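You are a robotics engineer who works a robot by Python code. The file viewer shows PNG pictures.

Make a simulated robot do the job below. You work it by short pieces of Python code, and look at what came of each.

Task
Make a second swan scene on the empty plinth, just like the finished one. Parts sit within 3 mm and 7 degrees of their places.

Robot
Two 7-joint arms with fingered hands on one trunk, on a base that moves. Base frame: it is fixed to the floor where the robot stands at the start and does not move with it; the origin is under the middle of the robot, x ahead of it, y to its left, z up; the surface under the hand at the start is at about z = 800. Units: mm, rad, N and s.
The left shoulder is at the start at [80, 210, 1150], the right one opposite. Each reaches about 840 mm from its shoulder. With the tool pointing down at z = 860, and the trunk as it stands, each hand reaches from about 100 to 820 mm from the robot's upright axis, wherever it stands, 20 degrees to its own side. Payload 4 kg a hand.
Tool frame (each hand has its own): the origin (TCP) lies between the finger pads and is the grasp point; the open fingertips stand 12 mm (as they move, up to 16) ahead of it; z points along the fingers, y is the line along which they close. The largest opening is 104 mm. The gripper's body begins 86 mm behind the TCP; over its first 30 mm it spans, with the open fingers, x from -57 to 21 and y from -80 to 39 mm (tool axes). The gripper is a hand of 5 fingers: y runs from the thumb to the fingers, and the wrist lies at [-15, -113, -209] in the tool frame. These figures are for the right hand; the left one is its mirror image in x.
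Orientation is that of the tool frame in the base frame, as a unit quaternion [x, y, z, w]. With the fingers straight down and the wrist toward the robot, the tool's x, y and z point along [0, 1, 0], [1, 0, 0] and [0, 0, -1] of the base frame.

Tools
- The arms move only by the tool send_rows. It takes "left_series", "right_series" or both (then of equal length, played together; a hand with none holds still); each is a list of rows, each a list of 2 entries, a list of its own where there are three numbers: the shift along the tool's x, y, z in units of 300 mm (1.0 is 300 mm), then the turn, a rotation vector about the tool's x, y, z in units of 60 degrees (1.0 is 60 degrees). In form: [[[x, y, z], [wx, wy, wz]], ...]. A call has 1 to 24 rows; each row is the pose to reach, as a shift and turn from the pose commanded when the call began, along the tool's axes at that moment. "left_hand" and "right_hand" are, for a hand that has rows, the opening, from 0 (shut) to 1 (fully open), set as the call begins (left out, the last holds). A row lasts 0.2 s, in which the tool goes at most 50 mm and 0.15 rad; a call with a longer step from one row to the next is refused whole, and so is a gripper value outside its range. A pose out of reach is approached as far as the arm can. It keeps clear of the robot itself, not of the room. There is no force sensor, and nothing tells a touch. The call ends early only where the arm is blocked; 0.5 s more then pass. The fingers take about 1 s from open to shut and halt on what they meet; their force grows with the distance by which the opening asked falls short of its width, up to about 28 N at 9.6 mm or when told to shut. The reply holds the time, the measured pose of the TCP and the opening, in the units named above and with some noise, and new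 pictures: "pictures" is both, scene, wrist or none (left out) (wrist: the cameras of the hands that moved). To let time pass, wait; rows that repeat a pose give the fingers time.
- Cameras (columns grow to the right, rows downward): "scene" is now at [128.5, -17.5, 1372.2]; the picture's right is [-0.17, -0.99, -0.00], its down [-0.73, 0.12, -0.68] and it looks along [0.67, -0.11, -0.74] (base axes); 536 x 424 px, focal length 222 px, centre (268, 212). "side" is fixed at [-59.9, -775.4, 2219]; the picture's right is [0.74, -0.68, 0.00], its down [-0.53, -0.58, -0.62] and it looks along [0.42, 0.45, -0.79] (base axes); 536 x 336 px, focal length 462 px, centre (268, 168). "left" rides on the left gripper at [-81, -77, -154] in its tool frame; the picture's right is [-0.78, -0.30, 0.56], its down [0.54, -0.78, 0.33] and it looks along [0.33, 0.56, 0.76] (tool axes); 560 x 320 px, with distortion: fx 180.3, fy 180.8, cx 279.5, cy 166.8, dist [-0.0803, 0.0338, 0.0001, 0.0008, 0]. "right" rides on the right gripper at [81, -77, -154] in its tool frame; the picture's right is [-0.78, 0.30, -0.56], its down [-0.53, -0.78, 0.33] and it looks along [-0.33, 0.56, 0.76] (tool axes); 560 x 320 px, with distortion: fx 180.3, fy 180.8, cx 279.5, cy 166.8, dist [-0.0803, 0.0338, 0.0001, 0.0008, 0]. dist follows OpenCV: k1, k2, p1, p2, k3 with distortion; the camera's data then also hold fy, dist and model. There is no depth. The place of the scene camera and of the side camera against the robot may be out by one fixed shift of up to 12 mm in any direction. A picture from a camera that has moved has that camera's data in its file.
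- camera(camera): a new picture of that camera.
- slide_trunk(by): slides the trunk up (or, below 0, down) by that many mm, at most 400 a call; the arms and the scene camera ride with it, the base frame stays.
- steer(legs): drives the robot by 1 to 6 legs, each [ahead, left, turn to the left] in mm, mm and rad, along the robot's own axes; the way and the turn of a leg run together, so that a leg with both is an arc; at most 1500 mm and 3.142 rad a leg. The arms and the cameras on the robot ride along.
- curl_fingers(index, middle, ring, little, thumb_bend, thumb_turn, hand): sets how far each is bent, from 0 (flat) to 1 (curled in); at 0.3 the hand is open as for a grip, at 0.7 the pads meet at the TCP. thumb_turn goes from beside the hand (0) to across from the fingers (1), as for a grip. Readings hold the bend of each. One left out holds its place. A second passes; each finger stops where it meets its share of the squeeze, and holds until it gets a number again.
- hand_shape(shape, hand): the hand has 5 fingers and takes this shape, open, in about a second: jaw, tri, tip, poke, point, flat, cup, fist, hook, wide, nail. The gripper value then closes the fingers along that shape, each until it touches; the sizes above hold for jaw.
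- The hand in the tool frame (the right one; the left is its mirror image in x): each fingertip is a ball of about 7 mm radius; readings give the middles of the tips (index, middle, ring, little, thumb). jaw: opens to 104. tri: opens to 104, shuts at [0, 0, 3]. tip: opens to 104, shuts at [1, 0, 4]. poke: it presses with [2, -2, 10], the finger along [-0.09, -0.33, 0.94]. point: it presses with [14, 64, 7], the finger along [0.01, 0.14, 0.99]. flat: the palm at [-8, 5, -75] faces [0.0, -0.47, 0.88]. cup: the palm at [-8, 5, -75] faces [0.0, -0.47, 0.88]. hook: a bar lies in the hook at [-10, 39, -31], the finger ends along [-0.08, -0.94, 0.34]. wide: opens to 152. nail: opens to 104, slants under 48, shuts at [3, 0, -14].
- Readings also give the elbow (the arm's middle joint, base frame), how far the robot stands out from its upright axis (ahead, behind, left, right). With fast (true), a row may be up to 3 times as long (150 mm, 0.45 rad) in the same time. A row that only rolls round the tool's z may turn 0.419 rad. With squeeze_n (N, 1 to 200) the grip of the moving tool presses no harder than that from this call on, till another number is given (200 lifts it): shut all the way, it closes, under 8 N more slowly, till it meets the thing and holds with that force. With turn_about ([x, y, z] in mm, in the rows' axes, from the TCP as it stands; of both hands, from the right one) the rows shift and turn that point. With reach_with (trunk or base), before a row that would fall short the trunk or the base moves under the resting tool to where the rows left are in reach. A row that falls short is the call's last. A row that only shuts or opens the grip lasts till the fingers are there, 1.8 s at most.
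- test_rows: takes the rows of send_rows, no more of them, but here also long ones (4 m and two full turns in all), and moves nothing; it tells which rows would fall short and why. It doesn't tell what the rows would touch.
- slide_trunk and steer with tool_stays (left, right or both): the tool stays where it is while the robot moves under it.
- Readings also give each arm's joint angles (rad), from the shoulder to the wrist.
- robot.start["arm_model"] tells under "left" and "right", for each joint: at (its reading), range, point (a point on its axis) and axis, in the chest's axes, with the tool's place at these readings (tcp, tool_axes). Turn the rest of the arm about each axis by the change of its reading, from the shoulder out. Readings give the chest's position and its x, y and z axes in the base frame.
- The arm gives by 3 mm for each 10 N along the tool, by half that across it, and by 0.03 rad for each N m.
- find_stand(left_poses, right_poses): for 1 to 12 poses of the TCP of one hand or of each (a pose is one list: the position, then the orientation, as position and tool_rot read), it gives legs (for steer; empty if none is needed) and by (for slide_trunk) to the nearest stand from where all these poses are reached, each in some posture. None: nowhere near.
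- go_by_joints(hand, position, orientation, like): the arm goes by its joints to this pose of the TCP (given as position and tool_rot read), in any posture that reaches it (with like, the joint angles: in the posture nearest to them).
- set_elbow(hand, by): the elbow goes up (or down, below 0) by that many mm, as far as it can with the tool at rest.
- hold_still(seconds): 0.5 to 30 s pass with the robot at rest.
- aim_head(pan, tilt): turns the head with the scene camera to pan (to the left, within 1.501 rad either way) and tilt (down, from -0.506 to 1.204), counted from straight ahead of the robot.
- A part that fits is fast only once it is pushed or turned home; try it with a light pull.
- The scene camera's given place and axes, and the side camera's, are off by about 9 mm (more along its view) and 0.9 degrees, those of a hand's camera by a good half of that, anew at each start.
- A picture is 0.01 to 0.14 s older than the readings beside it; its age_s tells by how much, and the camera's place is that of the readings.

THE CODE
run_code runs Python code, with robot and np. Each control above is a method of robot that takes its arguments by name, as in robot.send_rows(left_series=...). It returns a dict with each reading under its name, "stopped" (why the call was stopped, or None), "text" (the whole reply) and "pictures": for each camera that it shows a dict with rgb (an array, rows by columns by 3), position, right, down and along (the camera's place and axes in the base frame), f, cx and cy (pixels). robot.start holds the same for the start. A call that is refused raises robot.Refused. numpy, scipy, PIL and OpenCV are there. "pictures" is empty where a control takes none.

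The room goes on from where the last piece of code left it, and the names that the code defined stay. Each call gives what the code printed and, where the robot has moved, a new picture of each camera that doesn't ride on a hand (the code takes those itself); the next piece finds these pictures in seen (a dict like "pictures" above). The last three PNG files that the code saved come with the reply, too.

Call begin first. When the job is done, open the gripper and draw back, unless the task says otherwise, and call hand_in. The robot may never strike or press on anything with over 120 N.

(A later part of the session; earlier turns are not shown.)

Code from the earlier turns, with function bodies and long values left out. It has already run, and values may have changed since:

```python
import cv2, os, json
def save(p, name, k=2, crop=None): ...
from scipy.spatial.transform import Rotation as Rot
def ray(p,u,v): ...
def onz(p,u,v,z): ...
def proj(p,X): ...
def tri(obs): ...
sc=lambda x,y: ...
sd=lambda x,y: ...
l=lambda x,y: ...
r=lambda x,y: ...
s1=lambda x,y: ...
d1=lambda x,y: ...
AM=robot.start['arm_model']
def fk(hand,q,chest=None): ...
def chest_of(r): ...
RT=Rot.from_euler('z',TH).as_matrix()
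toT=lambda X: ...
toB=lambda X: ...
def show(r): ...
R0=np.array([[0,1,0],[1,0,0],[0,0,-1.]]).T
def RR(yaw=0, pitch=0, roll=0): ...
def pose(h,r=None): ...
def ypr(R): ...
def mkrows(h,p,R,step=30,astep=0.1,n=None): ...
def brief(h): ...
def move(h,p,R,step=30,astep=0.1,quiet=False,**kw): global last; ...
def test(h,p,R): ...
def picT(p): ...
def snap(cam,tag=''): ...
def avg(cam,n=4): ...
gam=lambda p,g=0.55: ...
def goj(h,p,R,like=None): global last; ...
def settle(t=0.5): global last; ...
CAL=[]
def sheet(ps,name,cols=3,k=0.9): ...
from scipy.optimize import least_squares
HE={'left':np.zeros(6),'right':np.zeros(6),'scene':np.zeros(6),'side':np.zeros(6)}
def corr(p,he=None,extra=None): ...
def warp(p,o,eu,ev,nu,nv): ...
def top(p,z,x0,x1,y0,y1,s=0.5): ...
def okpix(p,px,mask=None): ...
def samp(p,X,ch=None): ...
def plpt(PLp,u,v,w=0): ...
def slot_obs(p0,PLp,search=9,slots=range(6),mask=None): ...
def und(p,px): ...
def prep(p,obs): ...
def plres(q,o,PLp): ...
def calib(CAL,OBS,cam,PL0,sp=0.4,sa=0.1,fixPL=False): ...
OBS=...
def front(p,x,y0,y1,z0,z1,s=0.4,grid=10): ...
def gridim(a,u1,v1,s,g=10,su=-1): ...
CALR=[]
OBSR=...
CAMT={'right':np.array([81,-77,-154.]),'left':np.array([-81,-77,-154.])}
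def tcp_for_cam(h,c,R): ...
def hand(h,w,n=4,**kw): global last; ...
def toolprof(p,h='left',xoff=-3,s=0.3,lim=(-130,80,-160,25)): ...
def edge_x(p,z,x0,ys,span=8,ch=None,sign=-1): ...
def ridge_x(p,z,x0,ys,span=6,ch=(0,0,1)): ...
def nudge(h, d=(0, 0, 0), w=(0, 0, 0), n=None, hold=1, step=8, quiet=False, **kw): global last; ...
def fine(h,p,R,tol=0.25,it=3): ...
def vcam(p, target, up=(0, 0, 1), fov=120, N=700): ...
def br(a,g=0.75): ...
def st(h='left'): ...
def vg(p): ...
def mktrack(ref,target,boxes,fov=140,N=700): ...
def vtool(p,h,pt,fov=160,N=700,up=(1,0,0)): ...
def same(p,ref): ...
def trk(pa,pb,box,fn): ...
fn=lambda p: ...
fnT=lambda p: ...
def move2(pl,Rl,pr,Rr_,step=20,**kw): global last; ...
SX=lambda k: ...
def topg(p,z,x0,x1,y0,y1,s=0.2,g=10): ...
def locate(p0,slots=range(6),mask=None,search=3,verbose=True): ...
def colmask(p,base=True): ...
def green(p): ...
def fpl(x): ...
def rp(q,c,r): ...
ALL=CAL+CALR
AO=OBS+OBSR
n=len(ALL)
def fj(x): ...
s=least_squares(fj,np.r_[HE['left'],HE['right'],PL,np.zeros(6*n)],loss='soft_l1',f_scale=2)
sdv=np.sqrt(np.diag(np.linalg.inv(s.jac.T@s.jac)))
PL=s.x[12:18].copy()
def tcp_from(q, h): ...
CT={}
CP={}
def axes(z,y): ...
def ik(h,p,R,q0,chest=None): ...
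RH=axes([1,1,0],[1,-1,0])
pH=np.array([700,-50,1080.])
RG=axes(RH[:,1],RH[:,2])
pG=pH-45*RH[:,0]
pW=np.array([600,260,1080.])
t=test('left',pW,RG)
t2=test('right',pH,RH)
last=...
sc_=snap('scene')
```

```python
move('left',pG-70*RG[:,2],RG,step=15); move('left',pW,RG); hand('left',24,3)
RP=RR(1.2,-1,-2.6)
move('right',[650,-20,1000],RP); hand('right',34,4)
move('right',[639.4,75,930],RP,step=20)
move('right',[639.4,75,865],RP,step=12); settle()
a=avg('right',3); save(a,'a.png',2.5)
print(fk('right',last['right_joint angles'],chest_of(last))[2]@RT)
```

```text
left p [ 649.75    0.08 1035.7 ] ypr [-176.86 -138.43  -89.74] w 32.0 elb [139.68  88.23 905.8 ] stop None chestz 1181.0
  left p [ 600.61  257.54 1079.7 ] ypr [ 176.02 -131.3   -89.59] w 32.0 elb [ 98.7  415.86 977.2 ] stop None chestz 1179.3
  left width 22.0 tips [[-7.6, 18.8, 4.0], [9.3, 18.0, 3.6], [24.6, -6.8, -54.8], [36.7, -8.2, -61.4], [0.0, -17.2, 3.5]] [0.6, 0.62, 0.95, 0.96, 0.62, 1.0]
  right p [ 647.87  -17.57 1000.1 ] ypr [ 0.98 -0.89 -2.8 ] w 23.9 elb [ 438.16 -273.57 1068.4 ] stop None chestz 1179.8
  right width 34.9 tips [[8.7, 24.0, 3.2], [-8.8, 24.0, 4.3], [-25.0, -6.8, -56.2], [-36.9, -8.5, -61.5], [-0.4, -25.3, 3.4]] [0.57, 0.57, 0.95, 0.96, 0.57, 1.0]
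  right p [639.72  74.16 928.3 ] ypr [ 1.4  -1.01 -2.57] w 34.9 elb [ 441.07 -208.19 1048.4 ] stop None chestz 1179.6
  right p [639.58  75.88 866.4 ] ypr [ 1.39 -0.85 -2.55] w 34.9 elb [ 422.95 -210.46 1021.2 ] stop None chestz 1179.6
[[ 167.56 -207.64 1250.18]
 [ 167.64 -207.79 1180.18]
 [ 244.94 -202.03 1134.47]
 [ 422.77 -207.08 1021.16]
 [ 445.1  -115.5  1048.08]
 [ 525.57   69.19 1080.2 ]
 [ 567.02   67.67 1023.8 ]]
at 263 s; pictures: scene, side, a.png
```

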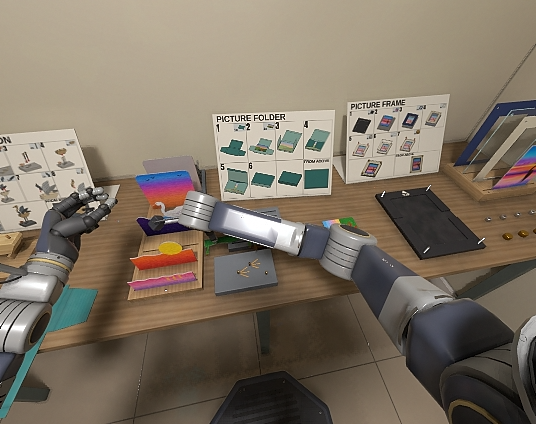

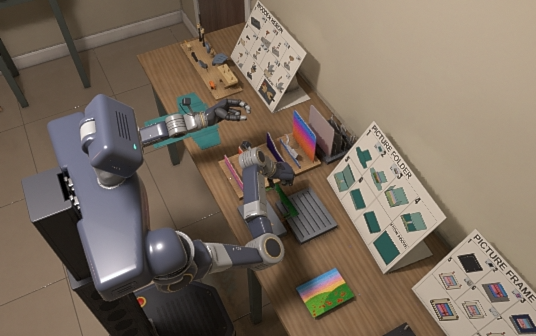

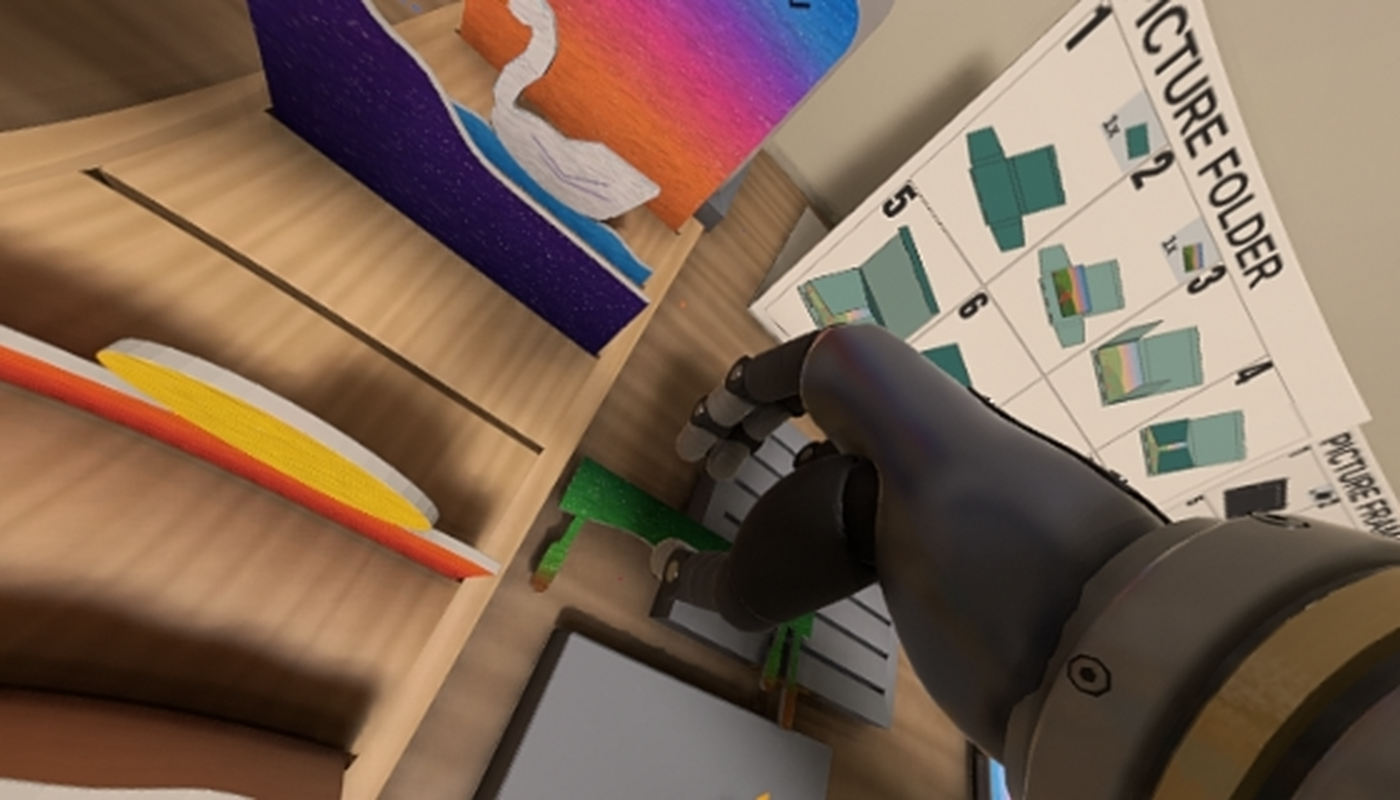

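```python
class Trk:
    def __init__(s,h): s.h=h; s.cum=np.zeros(3); s.o=[pose(h)[0]]
    def est(s): return np.mean(s.o[-8:],0)+s.cum
    def by(s,d,w=(0,0,0),rec=True,**kw):
        kw.setdefault('quiet',True); nudge(s.h,d,w,**kw); s.cum=s.cum+np.array(d,float)
        if rec: s.o.append(pose(s.h)[0]-s.cum)
    def to(s,p,n=1,**kw):
        for i in range(n): s.by((np.array(p,float)-s.est())/(n-i),**kw)
        print('  est',s.est(),'read',st(s.h))
T=Trk('right'); T.to([639.4,75,840],3); T.to([639.4,75,825.3],4)
a=avg('right',3); q=corr(a)
def mark(p,pts,target,up,fov,N=700):
    q=corr(p) if 'extra' not in p else p
    a_=np.array(target,float)-q['position']; a_/=np.linalg.norm(a_)
    r_=np.cross(a_,up); r_/=np.linalg.norm(r_); d=np.cross(a_,r_); s=fov/N
    im=br(warp(q,np.array(target)-r_*s*N/2-d*s*N/2,r_*s,d*s,N,N)).astype(np.uint8).copy()
    D=np.linalg.norm(np.array(target)-q['position'])
    for X,rad in pts:
        v=np.array(X)-q['position']; k=D/(v@a_); c=(int(round(N/2+k*(v@r_)/s)),int(round(N/2+k*(v@d)/s)))
        cv2.circle(im,c,max(2,int(round(rad*k/s))),(255,0,0),1)
    return im
P0,Rc=pose('right'); tips=[(P0+Rc@np.array(last['right_fingertips'][i]),7) for i in (0,1,4)]
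save(mark(a,tips+[([649.24,113.65,822.1],0),([622.64,113.44,823.2],0)],[639,85,823],(1,0,0),90,900),'a.png',1)
```

```text
est [639.69  75.16 840.37] read [640.58  75.63 841.5    1.4   -0.92  -2.64]
  est [639.34  75.18 825.25] read [638.92  76.43 824.9    1.23  -0.93  -2.48]
at 268 s; pictures: scene, side, a.png
```

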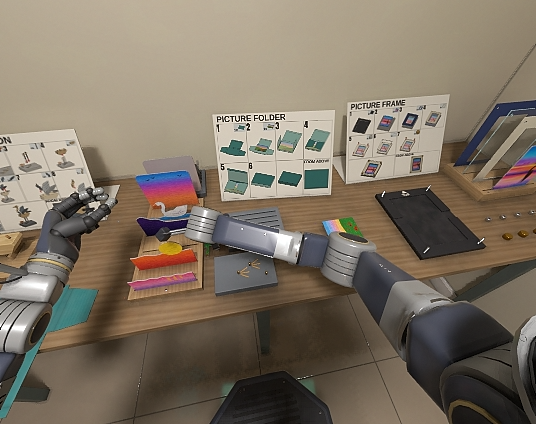

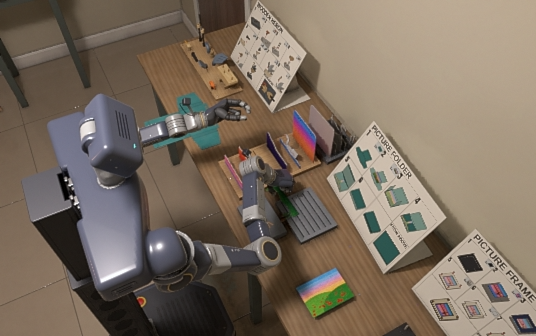

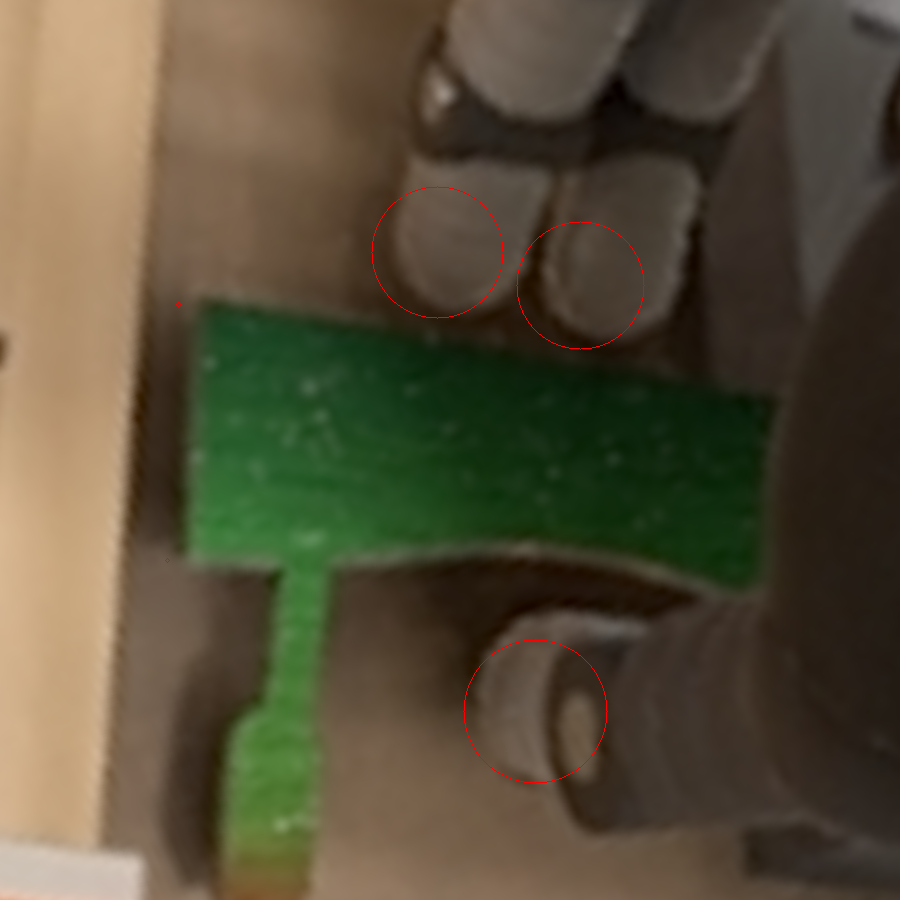

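```python
a0=a
hand('right',0,8,squeeze_n=5)
a1=avg('right',2)
T.by((0,0,6),step=2); print(last['right_fingertips'],last['right_gripper_width'])
a2=avg('right',2)
sheet([br(vtool(same(p,a0),'right',[0,0,-3],120)) for p in (a1,a2)],'a.png',2,1)
save(a2,'b.png',2.5)
```

```text
right width 19.9 tips [[7.7, 16.0, 4.0], [-8.4, 16.6, 3.0], [-24.8, -6.3, -64.0], [-37.1, -5.7, -69.5], [-0.4, -16.8, 2.4]] [0.63, 0.64, 1.0, 1.0, 0.62, 1.0]
[[7.7, 16.0, 4.0], [-8.4, 16.6, 3.0], [-25.0, -5.1, -63.7], [-37.1, -5.7, -69.5], [-0.4, -16.8, 2.4]] 19.9
at 271 s; pictures: scene, side, a.png, b.png
```

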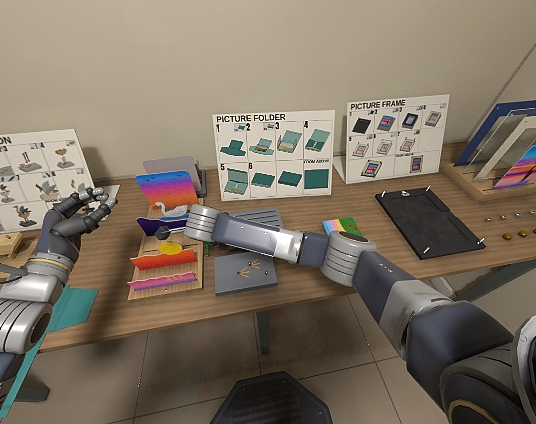

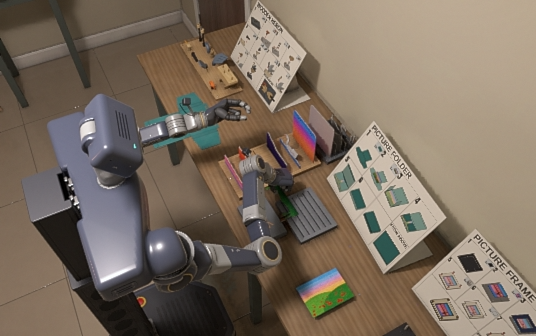

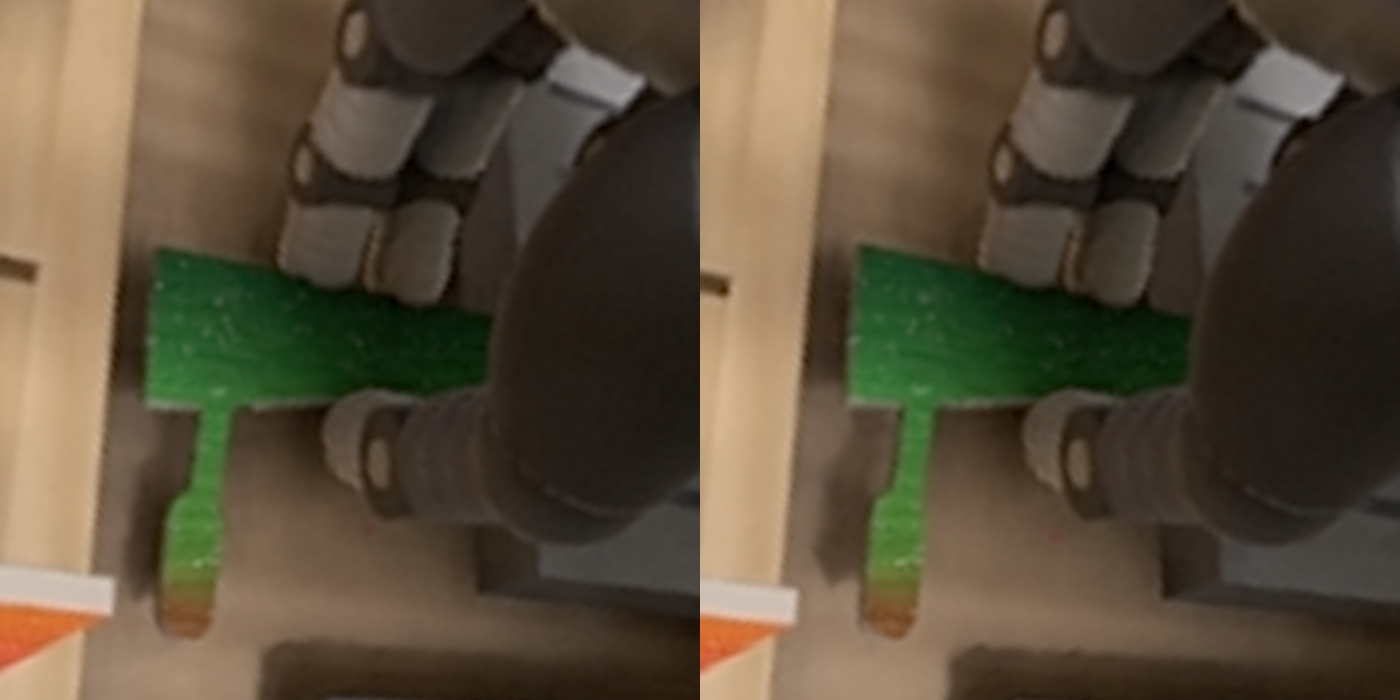

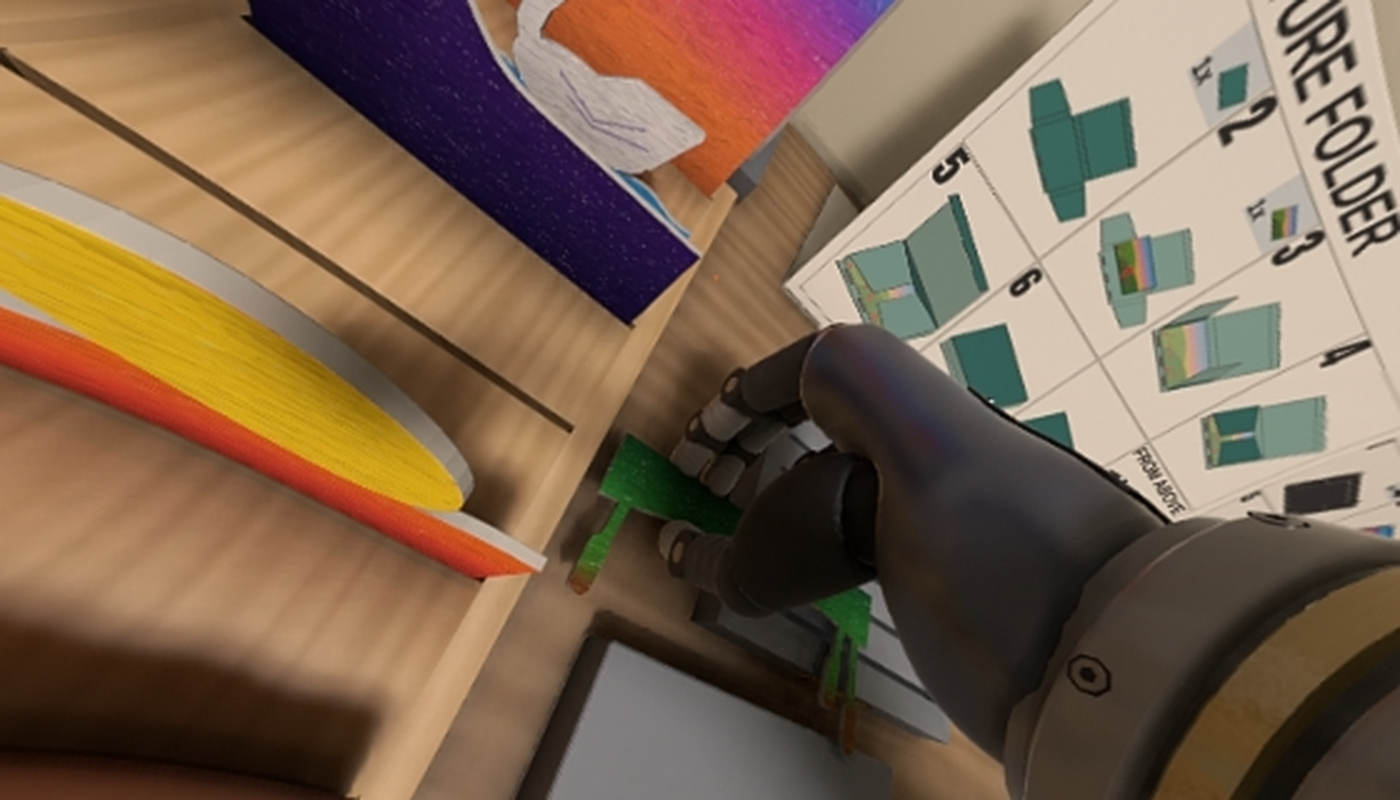

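```python
nudge('right',(0,-10,70),step=15,hold=0)
move('right',[660,-30,1010],RP,step=30)
move('right',pH,RH,step=30,astep=0.11)
a3=avg('right',1); print(last['right_fingertips'])
def inH(x,y,z): return pH+RH@np.array([x,y,z])
pG=inH(-42,-11,3.2)
move('left',pG-90*RG[:,2],RG,step=35); move('left',pG-40*RG[:,2],RG,step=15)
a4=avg('right',2); b4=avg('left',2); print(last['right_fingertips'],last['t'])
sheet([b4,a4],'a.png',1,2.3)
```

```text
right p [640.14  65.07 902.1 ] ypr [ 1.4  -0.94 -2.48] w 19.9 elb [ 430.42 -218.43 1035.8 ] stop None chestz 1178.7
  right p [ 658.12  -29.87 1010.2 ] ypr [ 1.08 -1.2  -2.26] w 20.0 elb [ 440.45 -278.76 1071.1 ] stop None chestz 1178.9
  right p [ 699.36  -51.1  1080.  ] ypr [48.21 93.36 89.49] w 18.7 elb [ 255.24 -243.09  894.3 ] stop None chestz 1180.8
[[9.0, 17.0, 3.8], [-8.7, 15.0, 4.2], [-25.0, -5.1, -63.7], [-37.1, -5.7, -69.5], [-0.4, -16.8, 2.4]]
  left p [ 632.88   21.81 1037.6 ] ypr [-15.02  60.28 -89.76] w 23.0 elb [149.54 168.87 879.7 ] stop None chestz 1178.7
  left p [ 664.52  -10.52 1037.8 ] ypr [ 74.74 -29.96 -89.92] w 23.0 elb [166.73 106.91 896.6 ] stop None chestz 1178.9
[[9.2, 15.3, 4.6], [-8.7, 15.0, 4.2], [-25.0, -5.1, -63.7], [-37.1, -5.7, -69.5], [0.7, -18.3, 2.4]] 281.6
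at 282 s; pictures: scene, side, a.png
```

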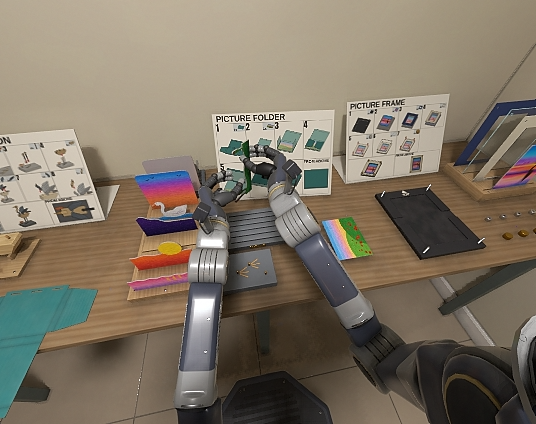

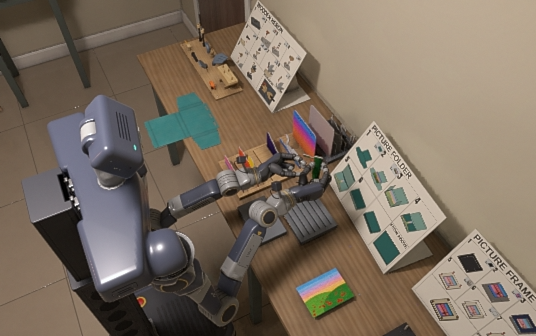

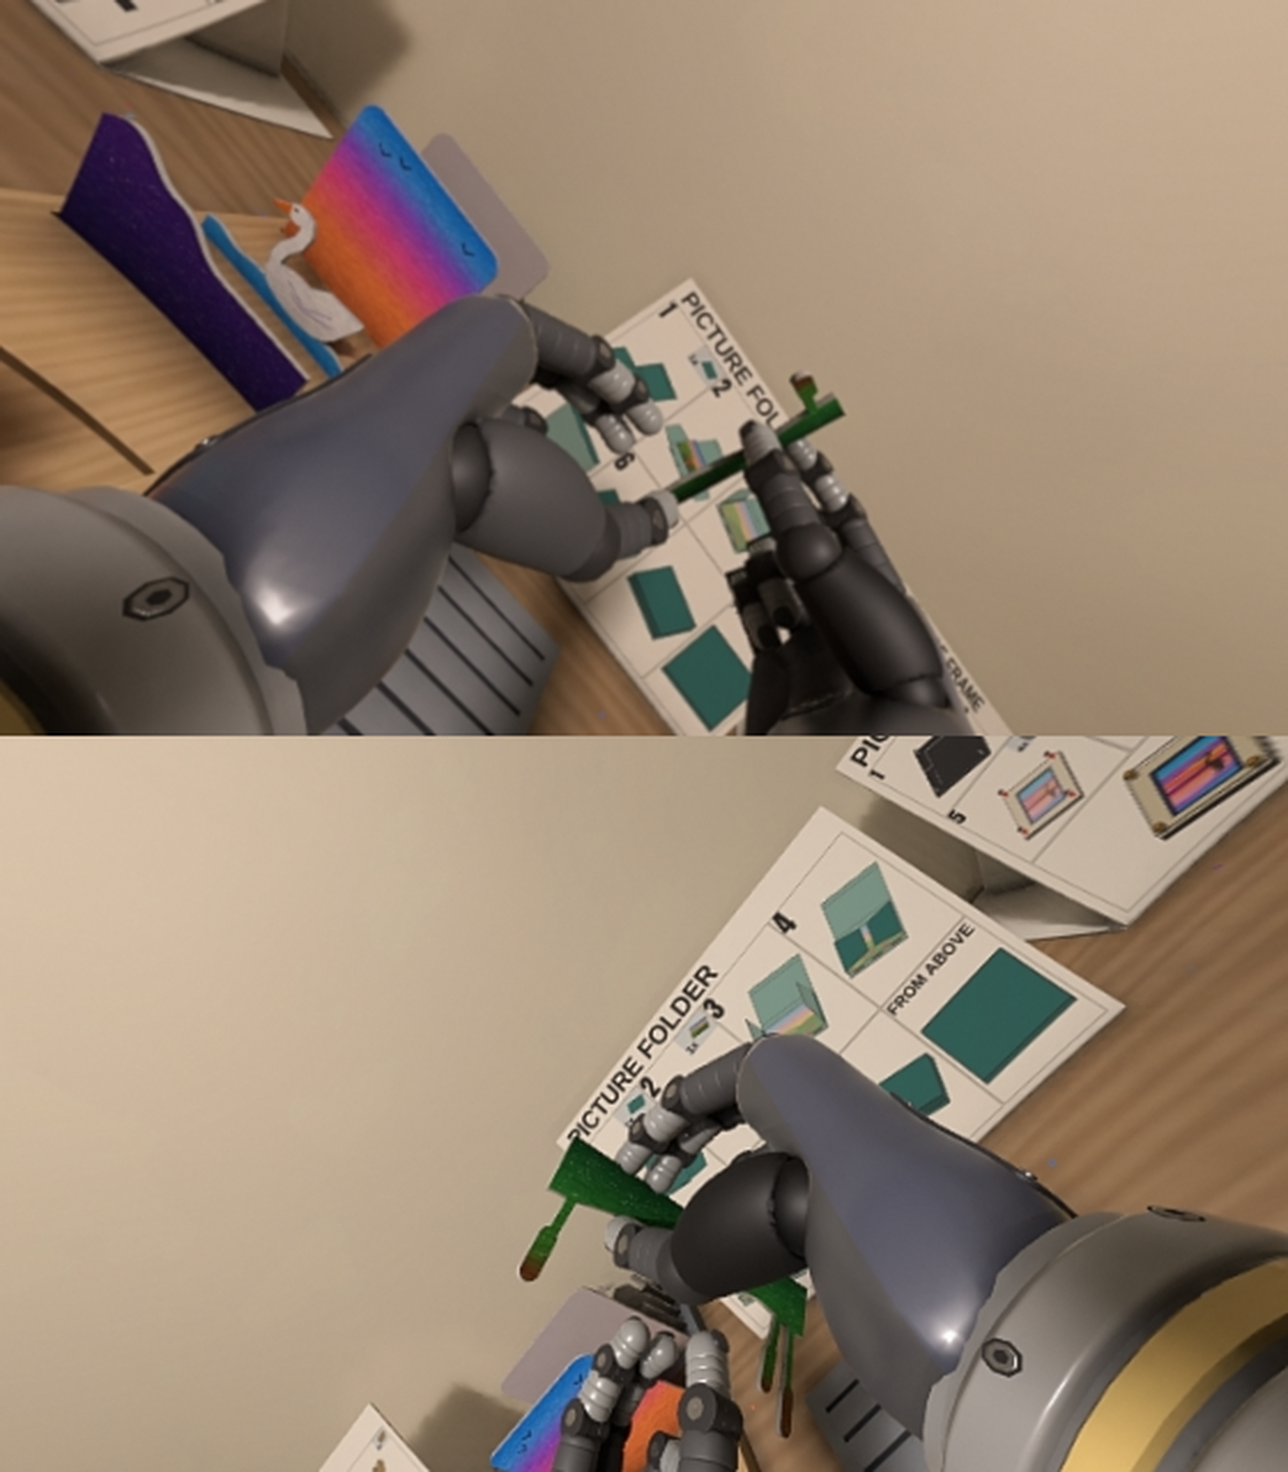

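```python
# piece frame: x = thickness (face at -1.5), y = along strip (+ = viewer's left), z = up from the bottom edge
def ppts(pose6,Pm): return Rot.from_rotvec(pose6[3:]).apply(Pm)+pose6[:3]
RM=dict(A=(-1.5,80,0),B=(-1.5,80,27),C=(-1.5,-80,0),D=(-1.5,-80,26.6),s=(-1.5,-71.7,60.7),t=(-1.5,73.2,73.8),m=(-1.5,56.9,59.7))
qa4=corr(a4);qb4_=corr(b4)
k=2.3; px=lambda u,v:np.array([(u+.5)/k-.5,(v+.5)/k-.5])
ob=[(qa4,'C',px(578,402)),(qa4,'D',px(549,451)),(qa4,'s',px(527,544)),(qa4,'B',px(803,600)),(qa4,'t',px(784,701)),(qa4,'m',px(765,656)),(qb4_,'C',px(845,412)),(qb4_,'D',px(833,396)),(qb4_,'s',px(802,378))]
R_nom=np.stack([RH[:,2],-RH[:,0],-RH[:,1]],1)
x0=np.r_[inH(-42,10.4,3.2),Rot.from_matrix(R_nom).as_rotvec()]
s=least_squares(lambda x:np.concatenate([proj(q,ppts(x,RM[n]))[0]-u for q,n,u in ob]),x0)
print(s.fun); xp=s.x; Rp=Rot.from_rotvec(xp[3:]).as_matrix()
print('origin in H',RH.T@(xp[:3]-pH),'turn vs nominal (piece axes, deg)',np.degrees(Rot.from_matrix(R_nom.T@Rp).as_rotvec()))
PG_,RG_=pose('left')
for n in RM: print(n,RG_.T@(ppts(xp,RM[n])-PG_))
print('grip pt in G',RG_.T@(ppts(xp,[0,0,18])-PG_))
tg=ppts(xp,[0,-30,20])
sheet([mark(qa4,[(ppts(xp,v),0) for v in RM.values()],ppts(xp,[0,-10,30]),(0,0,1),190),mark(qb4_,[(ppts(xp,v),0) for v in RM.values()],tg,(0,0,1),130)],'a.png',2,1.1)
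```

```text
[-1.85 -0.9  -0.74  0.19 -0.3  -0.82 -0.02  0.75  0.01 -0.11  0.02  0.01 -0.71  0.94  0.47  0.45 -1.6   0.98]
origin in H [-42.65   8.47   3.54] turn vs nominal (piece axes, deg) [ 1.46 -0.87  0.85]
A [80.32 -1.72 59.57]
B [79.67 -2.22 32.58]
C [-79.61   0.59  63.43]
D [-80.26   0.09  36.85]
s [-72.8   -0.67   2.56]
t [ 71.73  -3.   -14.03]
m [55.78 -2.5   0.46]
grip pt in G [-0.06  0.6  43.48]
at 282 s; pictures: a.png
```

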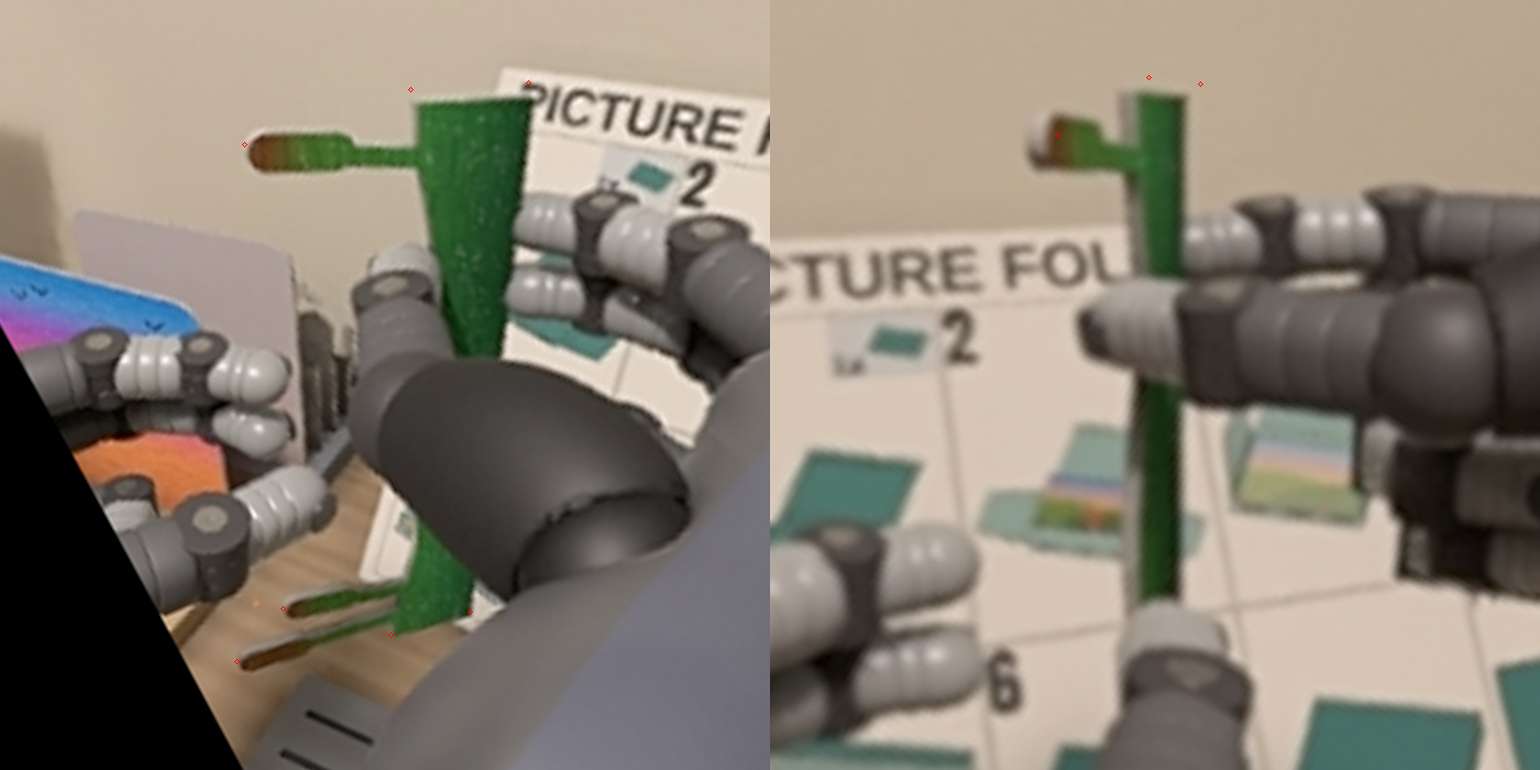

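```python
nudge('left',RG@np.array([0,1.0,39.5]),step=8,hold=1)
a5=avg('right',2); b5=avg('left',2); print(last['right_fingertips'],last['left_fingertips'])
s5=snap('scene')
sheet([mark(b5,[],pG,(0,0,1),130),mark(a5,[],pG,(0,0,1),160)],'a.png',2,1.1)
```

```text
left p [ 694.17  -36.44 1038.3 ] ypr [138.18 -93.39 -89.82] w 23.0 elb [181.46  56.29 919.6 ] stop None chestz 1179.6
[[9.2, 15.3, 4.6], [-8.7, 15.0, 4.2], [-25.0, -5.1, -63.7], [-37.1, -5.7, -69.5], [0.7, -18.3, 2.4]] [[-7.6, 18.8, 4.0], [9.0, 18.8, 2.9], [24.6, -6.8, -54.8], [36.7, -8.2, -61.4], [0.6, -20.1, 3.2]]
at 283 s; pictures: scene, side, a.png
```

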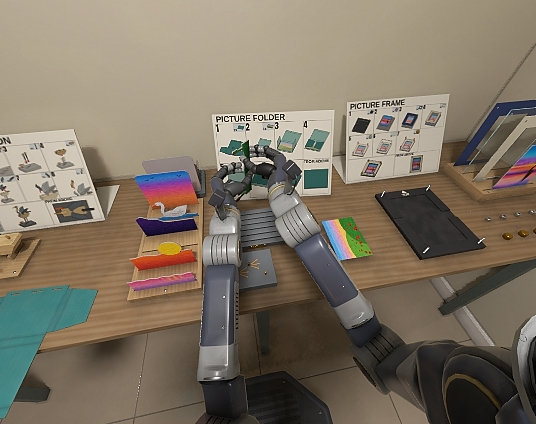

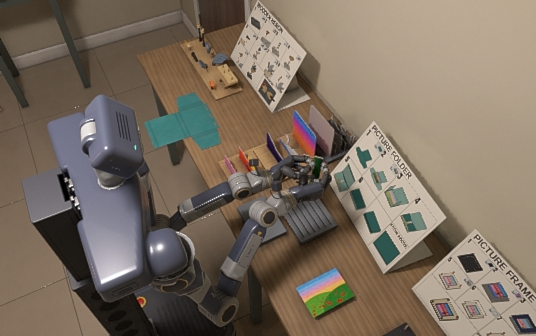

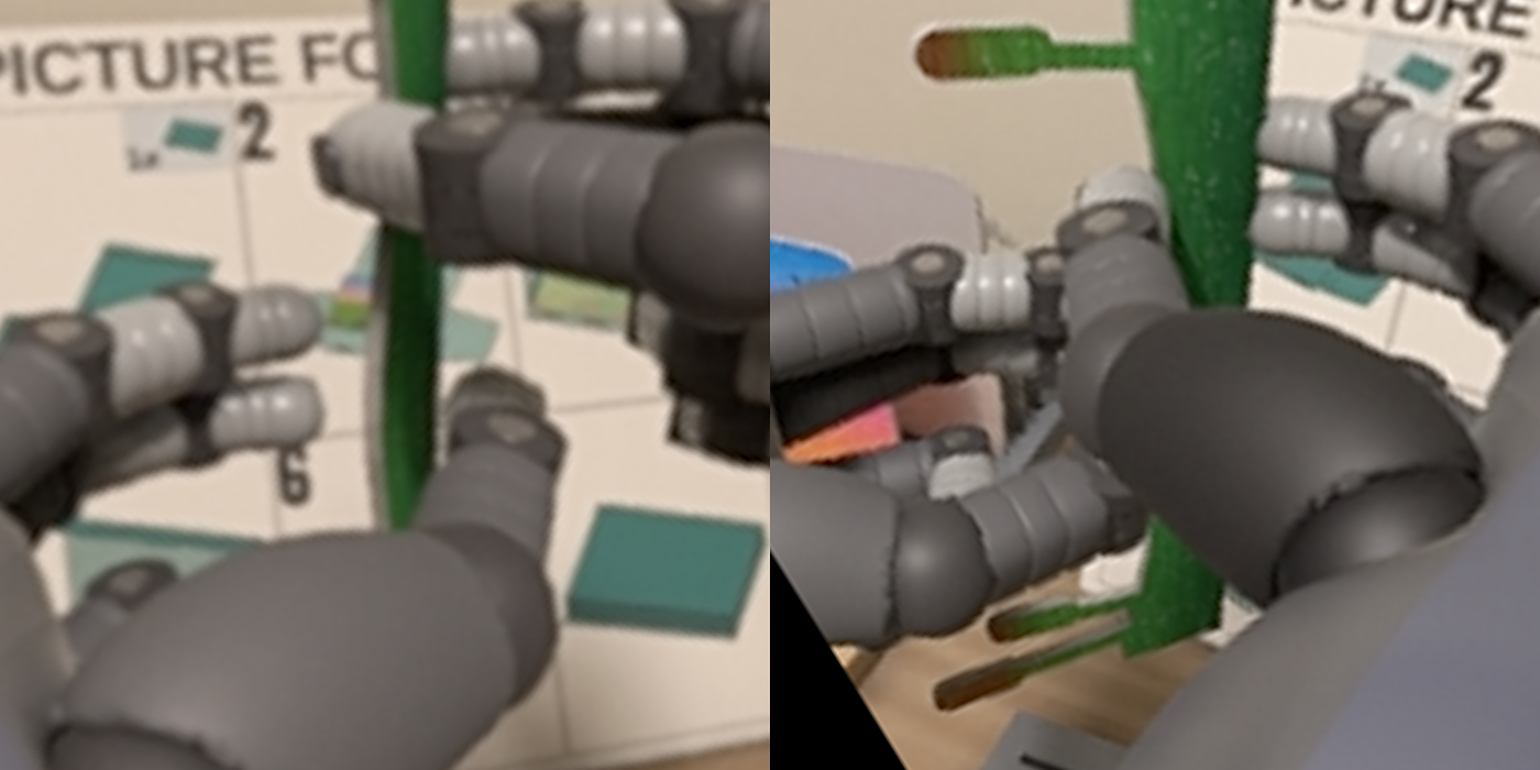

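```python
nudge('left',RG@np.array([0,-0.4,1.6]),hold=1)
hand('left',0,6,squeeze_n=10)
print(last['right_fingertips'])
b6=avg('left',2)
hand('right',45,5,squeeze_n=200)
b7=avg('left',2); a7=avg('right',2); print(last['left_fingertips'])
sheet([mark(b6,[],pG+[0,0,30],(0,0,1),130),mark(b7,[],pG+[0,0,30],(0,0,1),130),mark(a7,[],pG,(0,0,1),180)],'a.png',3,0.75)
```

```text
left p [ 695.12  -39.29 1036.7 ] ypr [ 74.74 -29.96 -89.92] w 23.0 elb [181.91  56.51 917.5 ] stop None chestz 1179.6
  left width 2.0 tips [[-9.0, 5.0, 4.2], [8.9, 5.7, 3.1], [25.2, -7.6, -63.4], [35.5, -7.6, -69.0], [0.0, -8.5, 2.2]] [0.7, 0.71, 1.0, 1.0, 0.69, 1.0]
[[9.2, 15.3, 4.6], [-8.7, 15.0, 4.2], [-25.0, -5.1, -63.7], [-37.1, -5.7, -69.5], [0.7, -18.3, 2.4]]
  right width 44.8 tips [[9.0, 29.3, 4.3], [-9.1, 30.2, 3.8], [-24.6, -6.7, -55.9], [-35.5, -8.5, -61.7], [0.1, -30.3, 2.8]] [0.53, 0.53, 0.95, 0.96, 0.53, 1.0]
[[-8.3, 5.6, 2.5], [8.9, 5.7, 3.1], [25.4, -3.9, -65.1], [36.9, -5.0, -70.2], [0.0, -8.5, 2.2]]
at 289 s; pictures: scene, side, a.png
```

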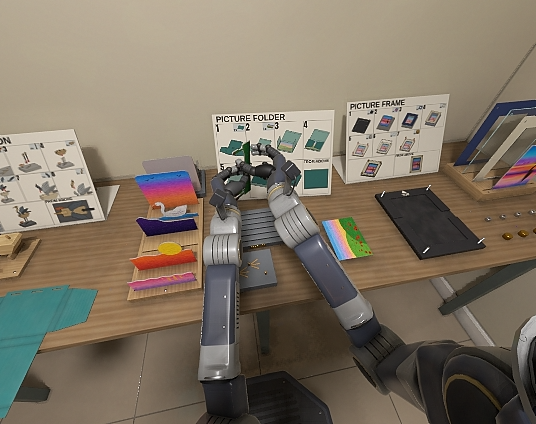

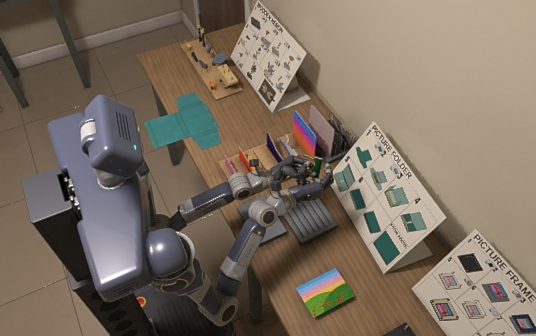

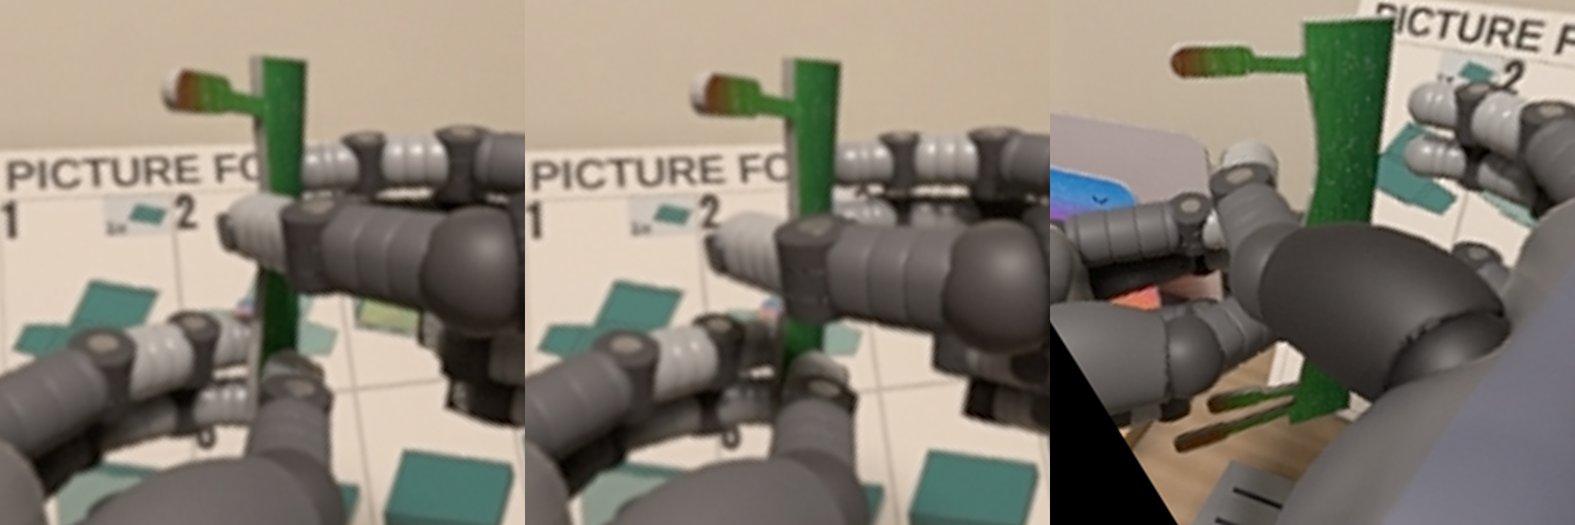

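```python
nudge('right',-70*RH[:,2],step=15,hold=0)
Rm=Rot.from_matrix(RG)*Rot.from_rotvec(0.5*Rot.from_matrix(RG.T@R0).as_rotvec())
move2([630,130,1090],Rm.as_matrix(),[660,-200,1030],RR(50,45,30),step=30)
RV=RR(90,20); pV=tcp_for_cam('right',[600,-305,965],RV)
move2([620,120,1040],R0,pV+[0,0,70],RV,step=30)
print(last['left_joint angles'],last['right_joint angles'],last['left_fingertips'])
b8=avg('left',1)
sheet([br(vtool(b8,'left',[0,-30,-5],140))],'a.png',1,1)
```

```text
right p [ 649.48 -100.58 1078.8 ] ypr [48.21 93.36 89.49] w 44.8 elb [ 189.69 -235.99  880.9 ] stop None chestz 1179.6
  left p [ 660.38   45.05 1063.8 ] ypr [ 18.25  18.09 -67.21] w 2.0 elb [ 225.99  -63.43 1058.1 ] stop None chestz 1179.4
  right p [ 657.36 -154.65 1050.  ] ypr [38.53 56.71 55.07] w 44.8 elb [ 221.44 -329.8   908.1 ] stop None chestz 1179.4
  left p [ 657.68   44.34 1061.5 ] ypr [ 17.62  18.13 -65.13] w 1.1 elb [ 228.96  -60.17 1060.  ] stop None chestz 1179.4
  right p [ 658.27 -157.72 1043.8 ] ypr [41.15 55.51 51.07] w 44.8 elb [ 228.43 -339.13  910.  ] stop None chestz 1179.4
[1.857, -1.152, -1.574, 2.014, -0.024, -1.023, 0.007] [1.012, 0.522, -0.89, 1.669, 1.6, -0.778, -0.115] [[-8.3, 5.6, 2.5], [8.6, 6.3, 4.5], [25.4, -3.9, -65.1], [36.9, -5.0, -70.2], [0.0, -8.5, 2.2]]
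at 293 s; pictures: scene, side, a.png
```

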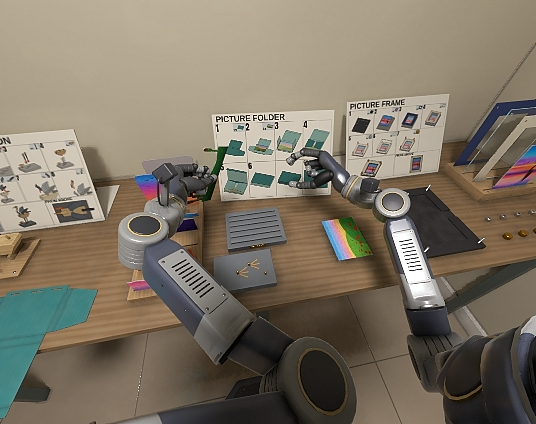

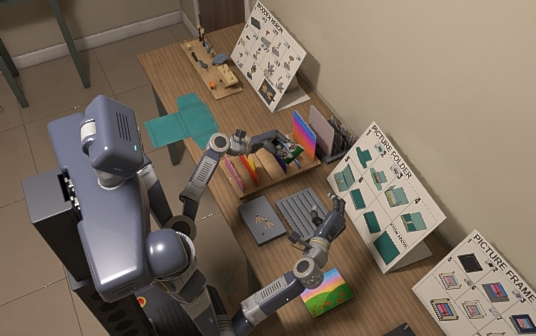

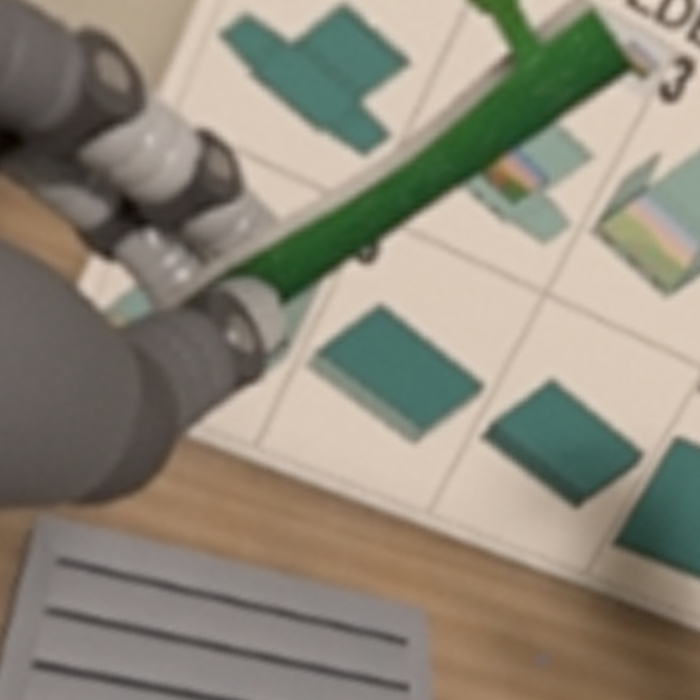

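```python
qL=np.array(last['left_joint angles']); like=np.array([0.74,1.386,-1.178,1.885,0.934,-1.655,0.955])
pt=np.array([640,150,1090.])
q1,e,pts=ik('left',pt,R0,like); print(q1,e)
for f in np.linspace(0,1,11):
    P_,R_,pts=fk('left',qL+(q1-qL)*f,chest_of(last)); print('%.1f'%f,toT(P_),'elb',toT(pts[3]),'wr',toT(pts[5]))
qR=np.array(last['right_joint angles'])
t=test('right',pV+[0,0,70],RV)
```

```text
[ 0.64  1.53 -1.08  1.65  1.03 -1.67  0.85] 0.0007234933440560035
0.0 [ 654.35   46.01 1063.16] elb [ 226.9   -60.   1057.53] wr [ 442.41  140.69 1118.04]
0.1 [617.51   5.76 980.42] elb [187.32 -23.9  990.12] wr [ 433.59  130.2  1067.5 ]
0.2 [576.49  -2.17 904.92] elb [156.96  33.4  935.88] wr [ 424.67  137.45 1024.69]
0.3 [542.06  18.65 844.8 ] elb [141.95 105.91 898.58] wr [421.61 159.31 995.12]
0.4 [522.47  59.86 806.53] elb [145.87 185.58 880.83] wr [428.52 189.64 983.22]
0.5 [521.85 110.04 794.29] elb [169.23 263.48 883.86] wr [446.5  220.45 991.83]
0.6 [539.4  156.92 809.61] elb [209.29 331.03 907.48] wr [ 473.2   243.44 1021.8 ]
0.7 [569.71 189.62 851.4 ] elb [260.54 381.23 950.05] wr [ 502.94  251.62 1071.83]
0.8 [603.77 200.56 916.09] elb [ 315.43  409.6  1008.62] wr [ 527.65  240.84 1138.52]
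0.9 [630.74 186.71 998.01] elb [ 365.53  414.83 1079.12] wr [ 538.27  210.72 1216.57]
1.0 [ 640.  150. 1090.] elb [ 402.73  398.86 1156.65] wr [ 526.55  164.94 1299.29]
every row is in reach
right fingertips at the last pose, as now bent (base frame): [[611.0, -316.0, 922.0], [629.0, -320.0, 922.0], [630.0, -378.0, 966.0], [640.0, -383.0, 971.0], [606.0, -373.0, 903.0]]
at 293 s; pictures: scene, side
```

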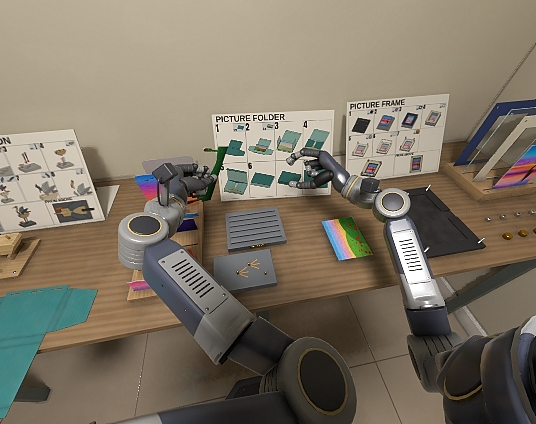

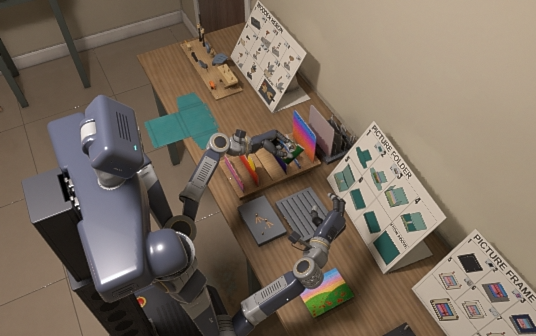

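```python
last=robot.set_elbow(hand='left',by=-200); brief('left'); print(last['left_joint angles'])
t=test('left',pW,RG)
if 'every row is in reach' in t['text']:
    move('left',pW,RG,step=35); print(last['left_joint angles'],last['left_fingertips'])
    test('left',[600,250,1060],R0)
```

```text
left p [ 657.8    44.27 1061.7 ] ypr [ 17.62  18.13 -65.13] w 1.1 elb [ 224.75  -59.1  1050.5 ] stop None chestz 1181.1
[1.857, -1.126, -1.587, 2.012, -0.019, -1.021, 0.033]
left hand would fall short: row 1, 2, 3, 4, 5, 6 (row 1: joint 1, 2 at its end (1 is at the shoulder); short by 32.0 mm and 0.07 rad; another posture of the arm reaches the last pose; with reach_with the robot looks for a place from which the rows are in reach)
left fingertips at the last pose, as now bent (base frame): [[652.0, 100.0, 1088.0], [653.0, 100.0, 1071.0], [609.0, 155.0, 1056.0], [606.0, 158.0, 1044.0], [640.0, 95.0, 1081.0]]
at 294 s; pictures: scene, side
```

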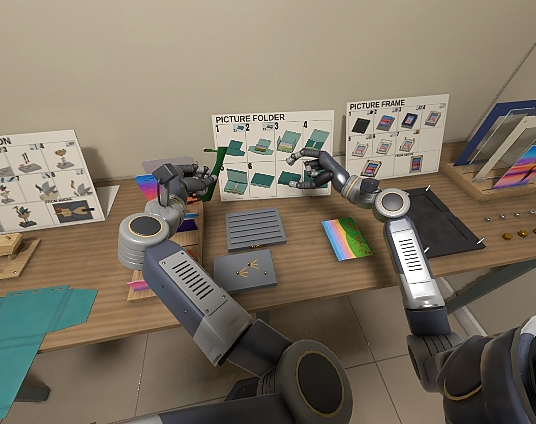

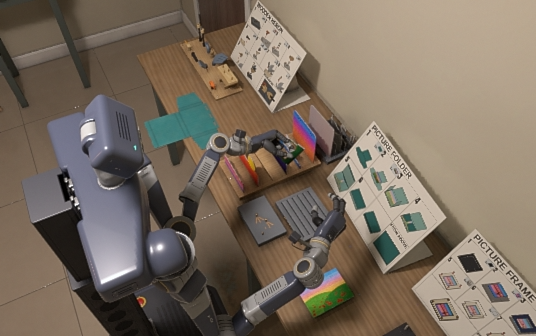

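```python
move('right',pV+[0,0,70],RV,step=30)
last=robot.slide_trunk(by=150); show(last)
try:
    goj('left',[620,60,1170],R0,like=like.tolist())
except robot.Refused as e: print('refused',e)
print(last['left_fingertips'])
b8=avg('left',1)
sheet([br(vtool(b8,'left',[0,-30,-5],140))],'a.png',1,1)
```

```text
right p [ 680.67 -179.66  915.1 ] ypr [90.1  19.98 -0.11] w 44.8 elb [ 390.17 -364.52 1052.4 ] stop None chestz 1180.2
stopped None t 299.8 base [86.9, -23.2, -0.268] chest z 1330.3
left T [ 658.91   44.77 1211.5 ] [0.512, 0.662, -0.269, 0.476] w 0.1 elbowT [ 224.88  -57.21 1201.1 ] [1.855, -1.121, -1.59, 2.014, -0.017, -1.021, 0.04]
right T [ 680.7  -180.16 1064.  ] [0.125, 0.977, 0.173, 0.023] w 44.8 elbowT [ 391.75 -365.04 1202.6 ] [0.538, 1.171, -0.946, 0.67, 1.84, -1.6, -1.56]
refused it found no way there; nothing moved
[[-8.9, 5.1, 3.4], [8.9, 6.1, 3.0], [25.4, -3.9, -65.1], [36.9, -5.0, -70.2], [0.2, -7.5, 3.0]]
at 300 s; pictures: scene, side, a.png
```

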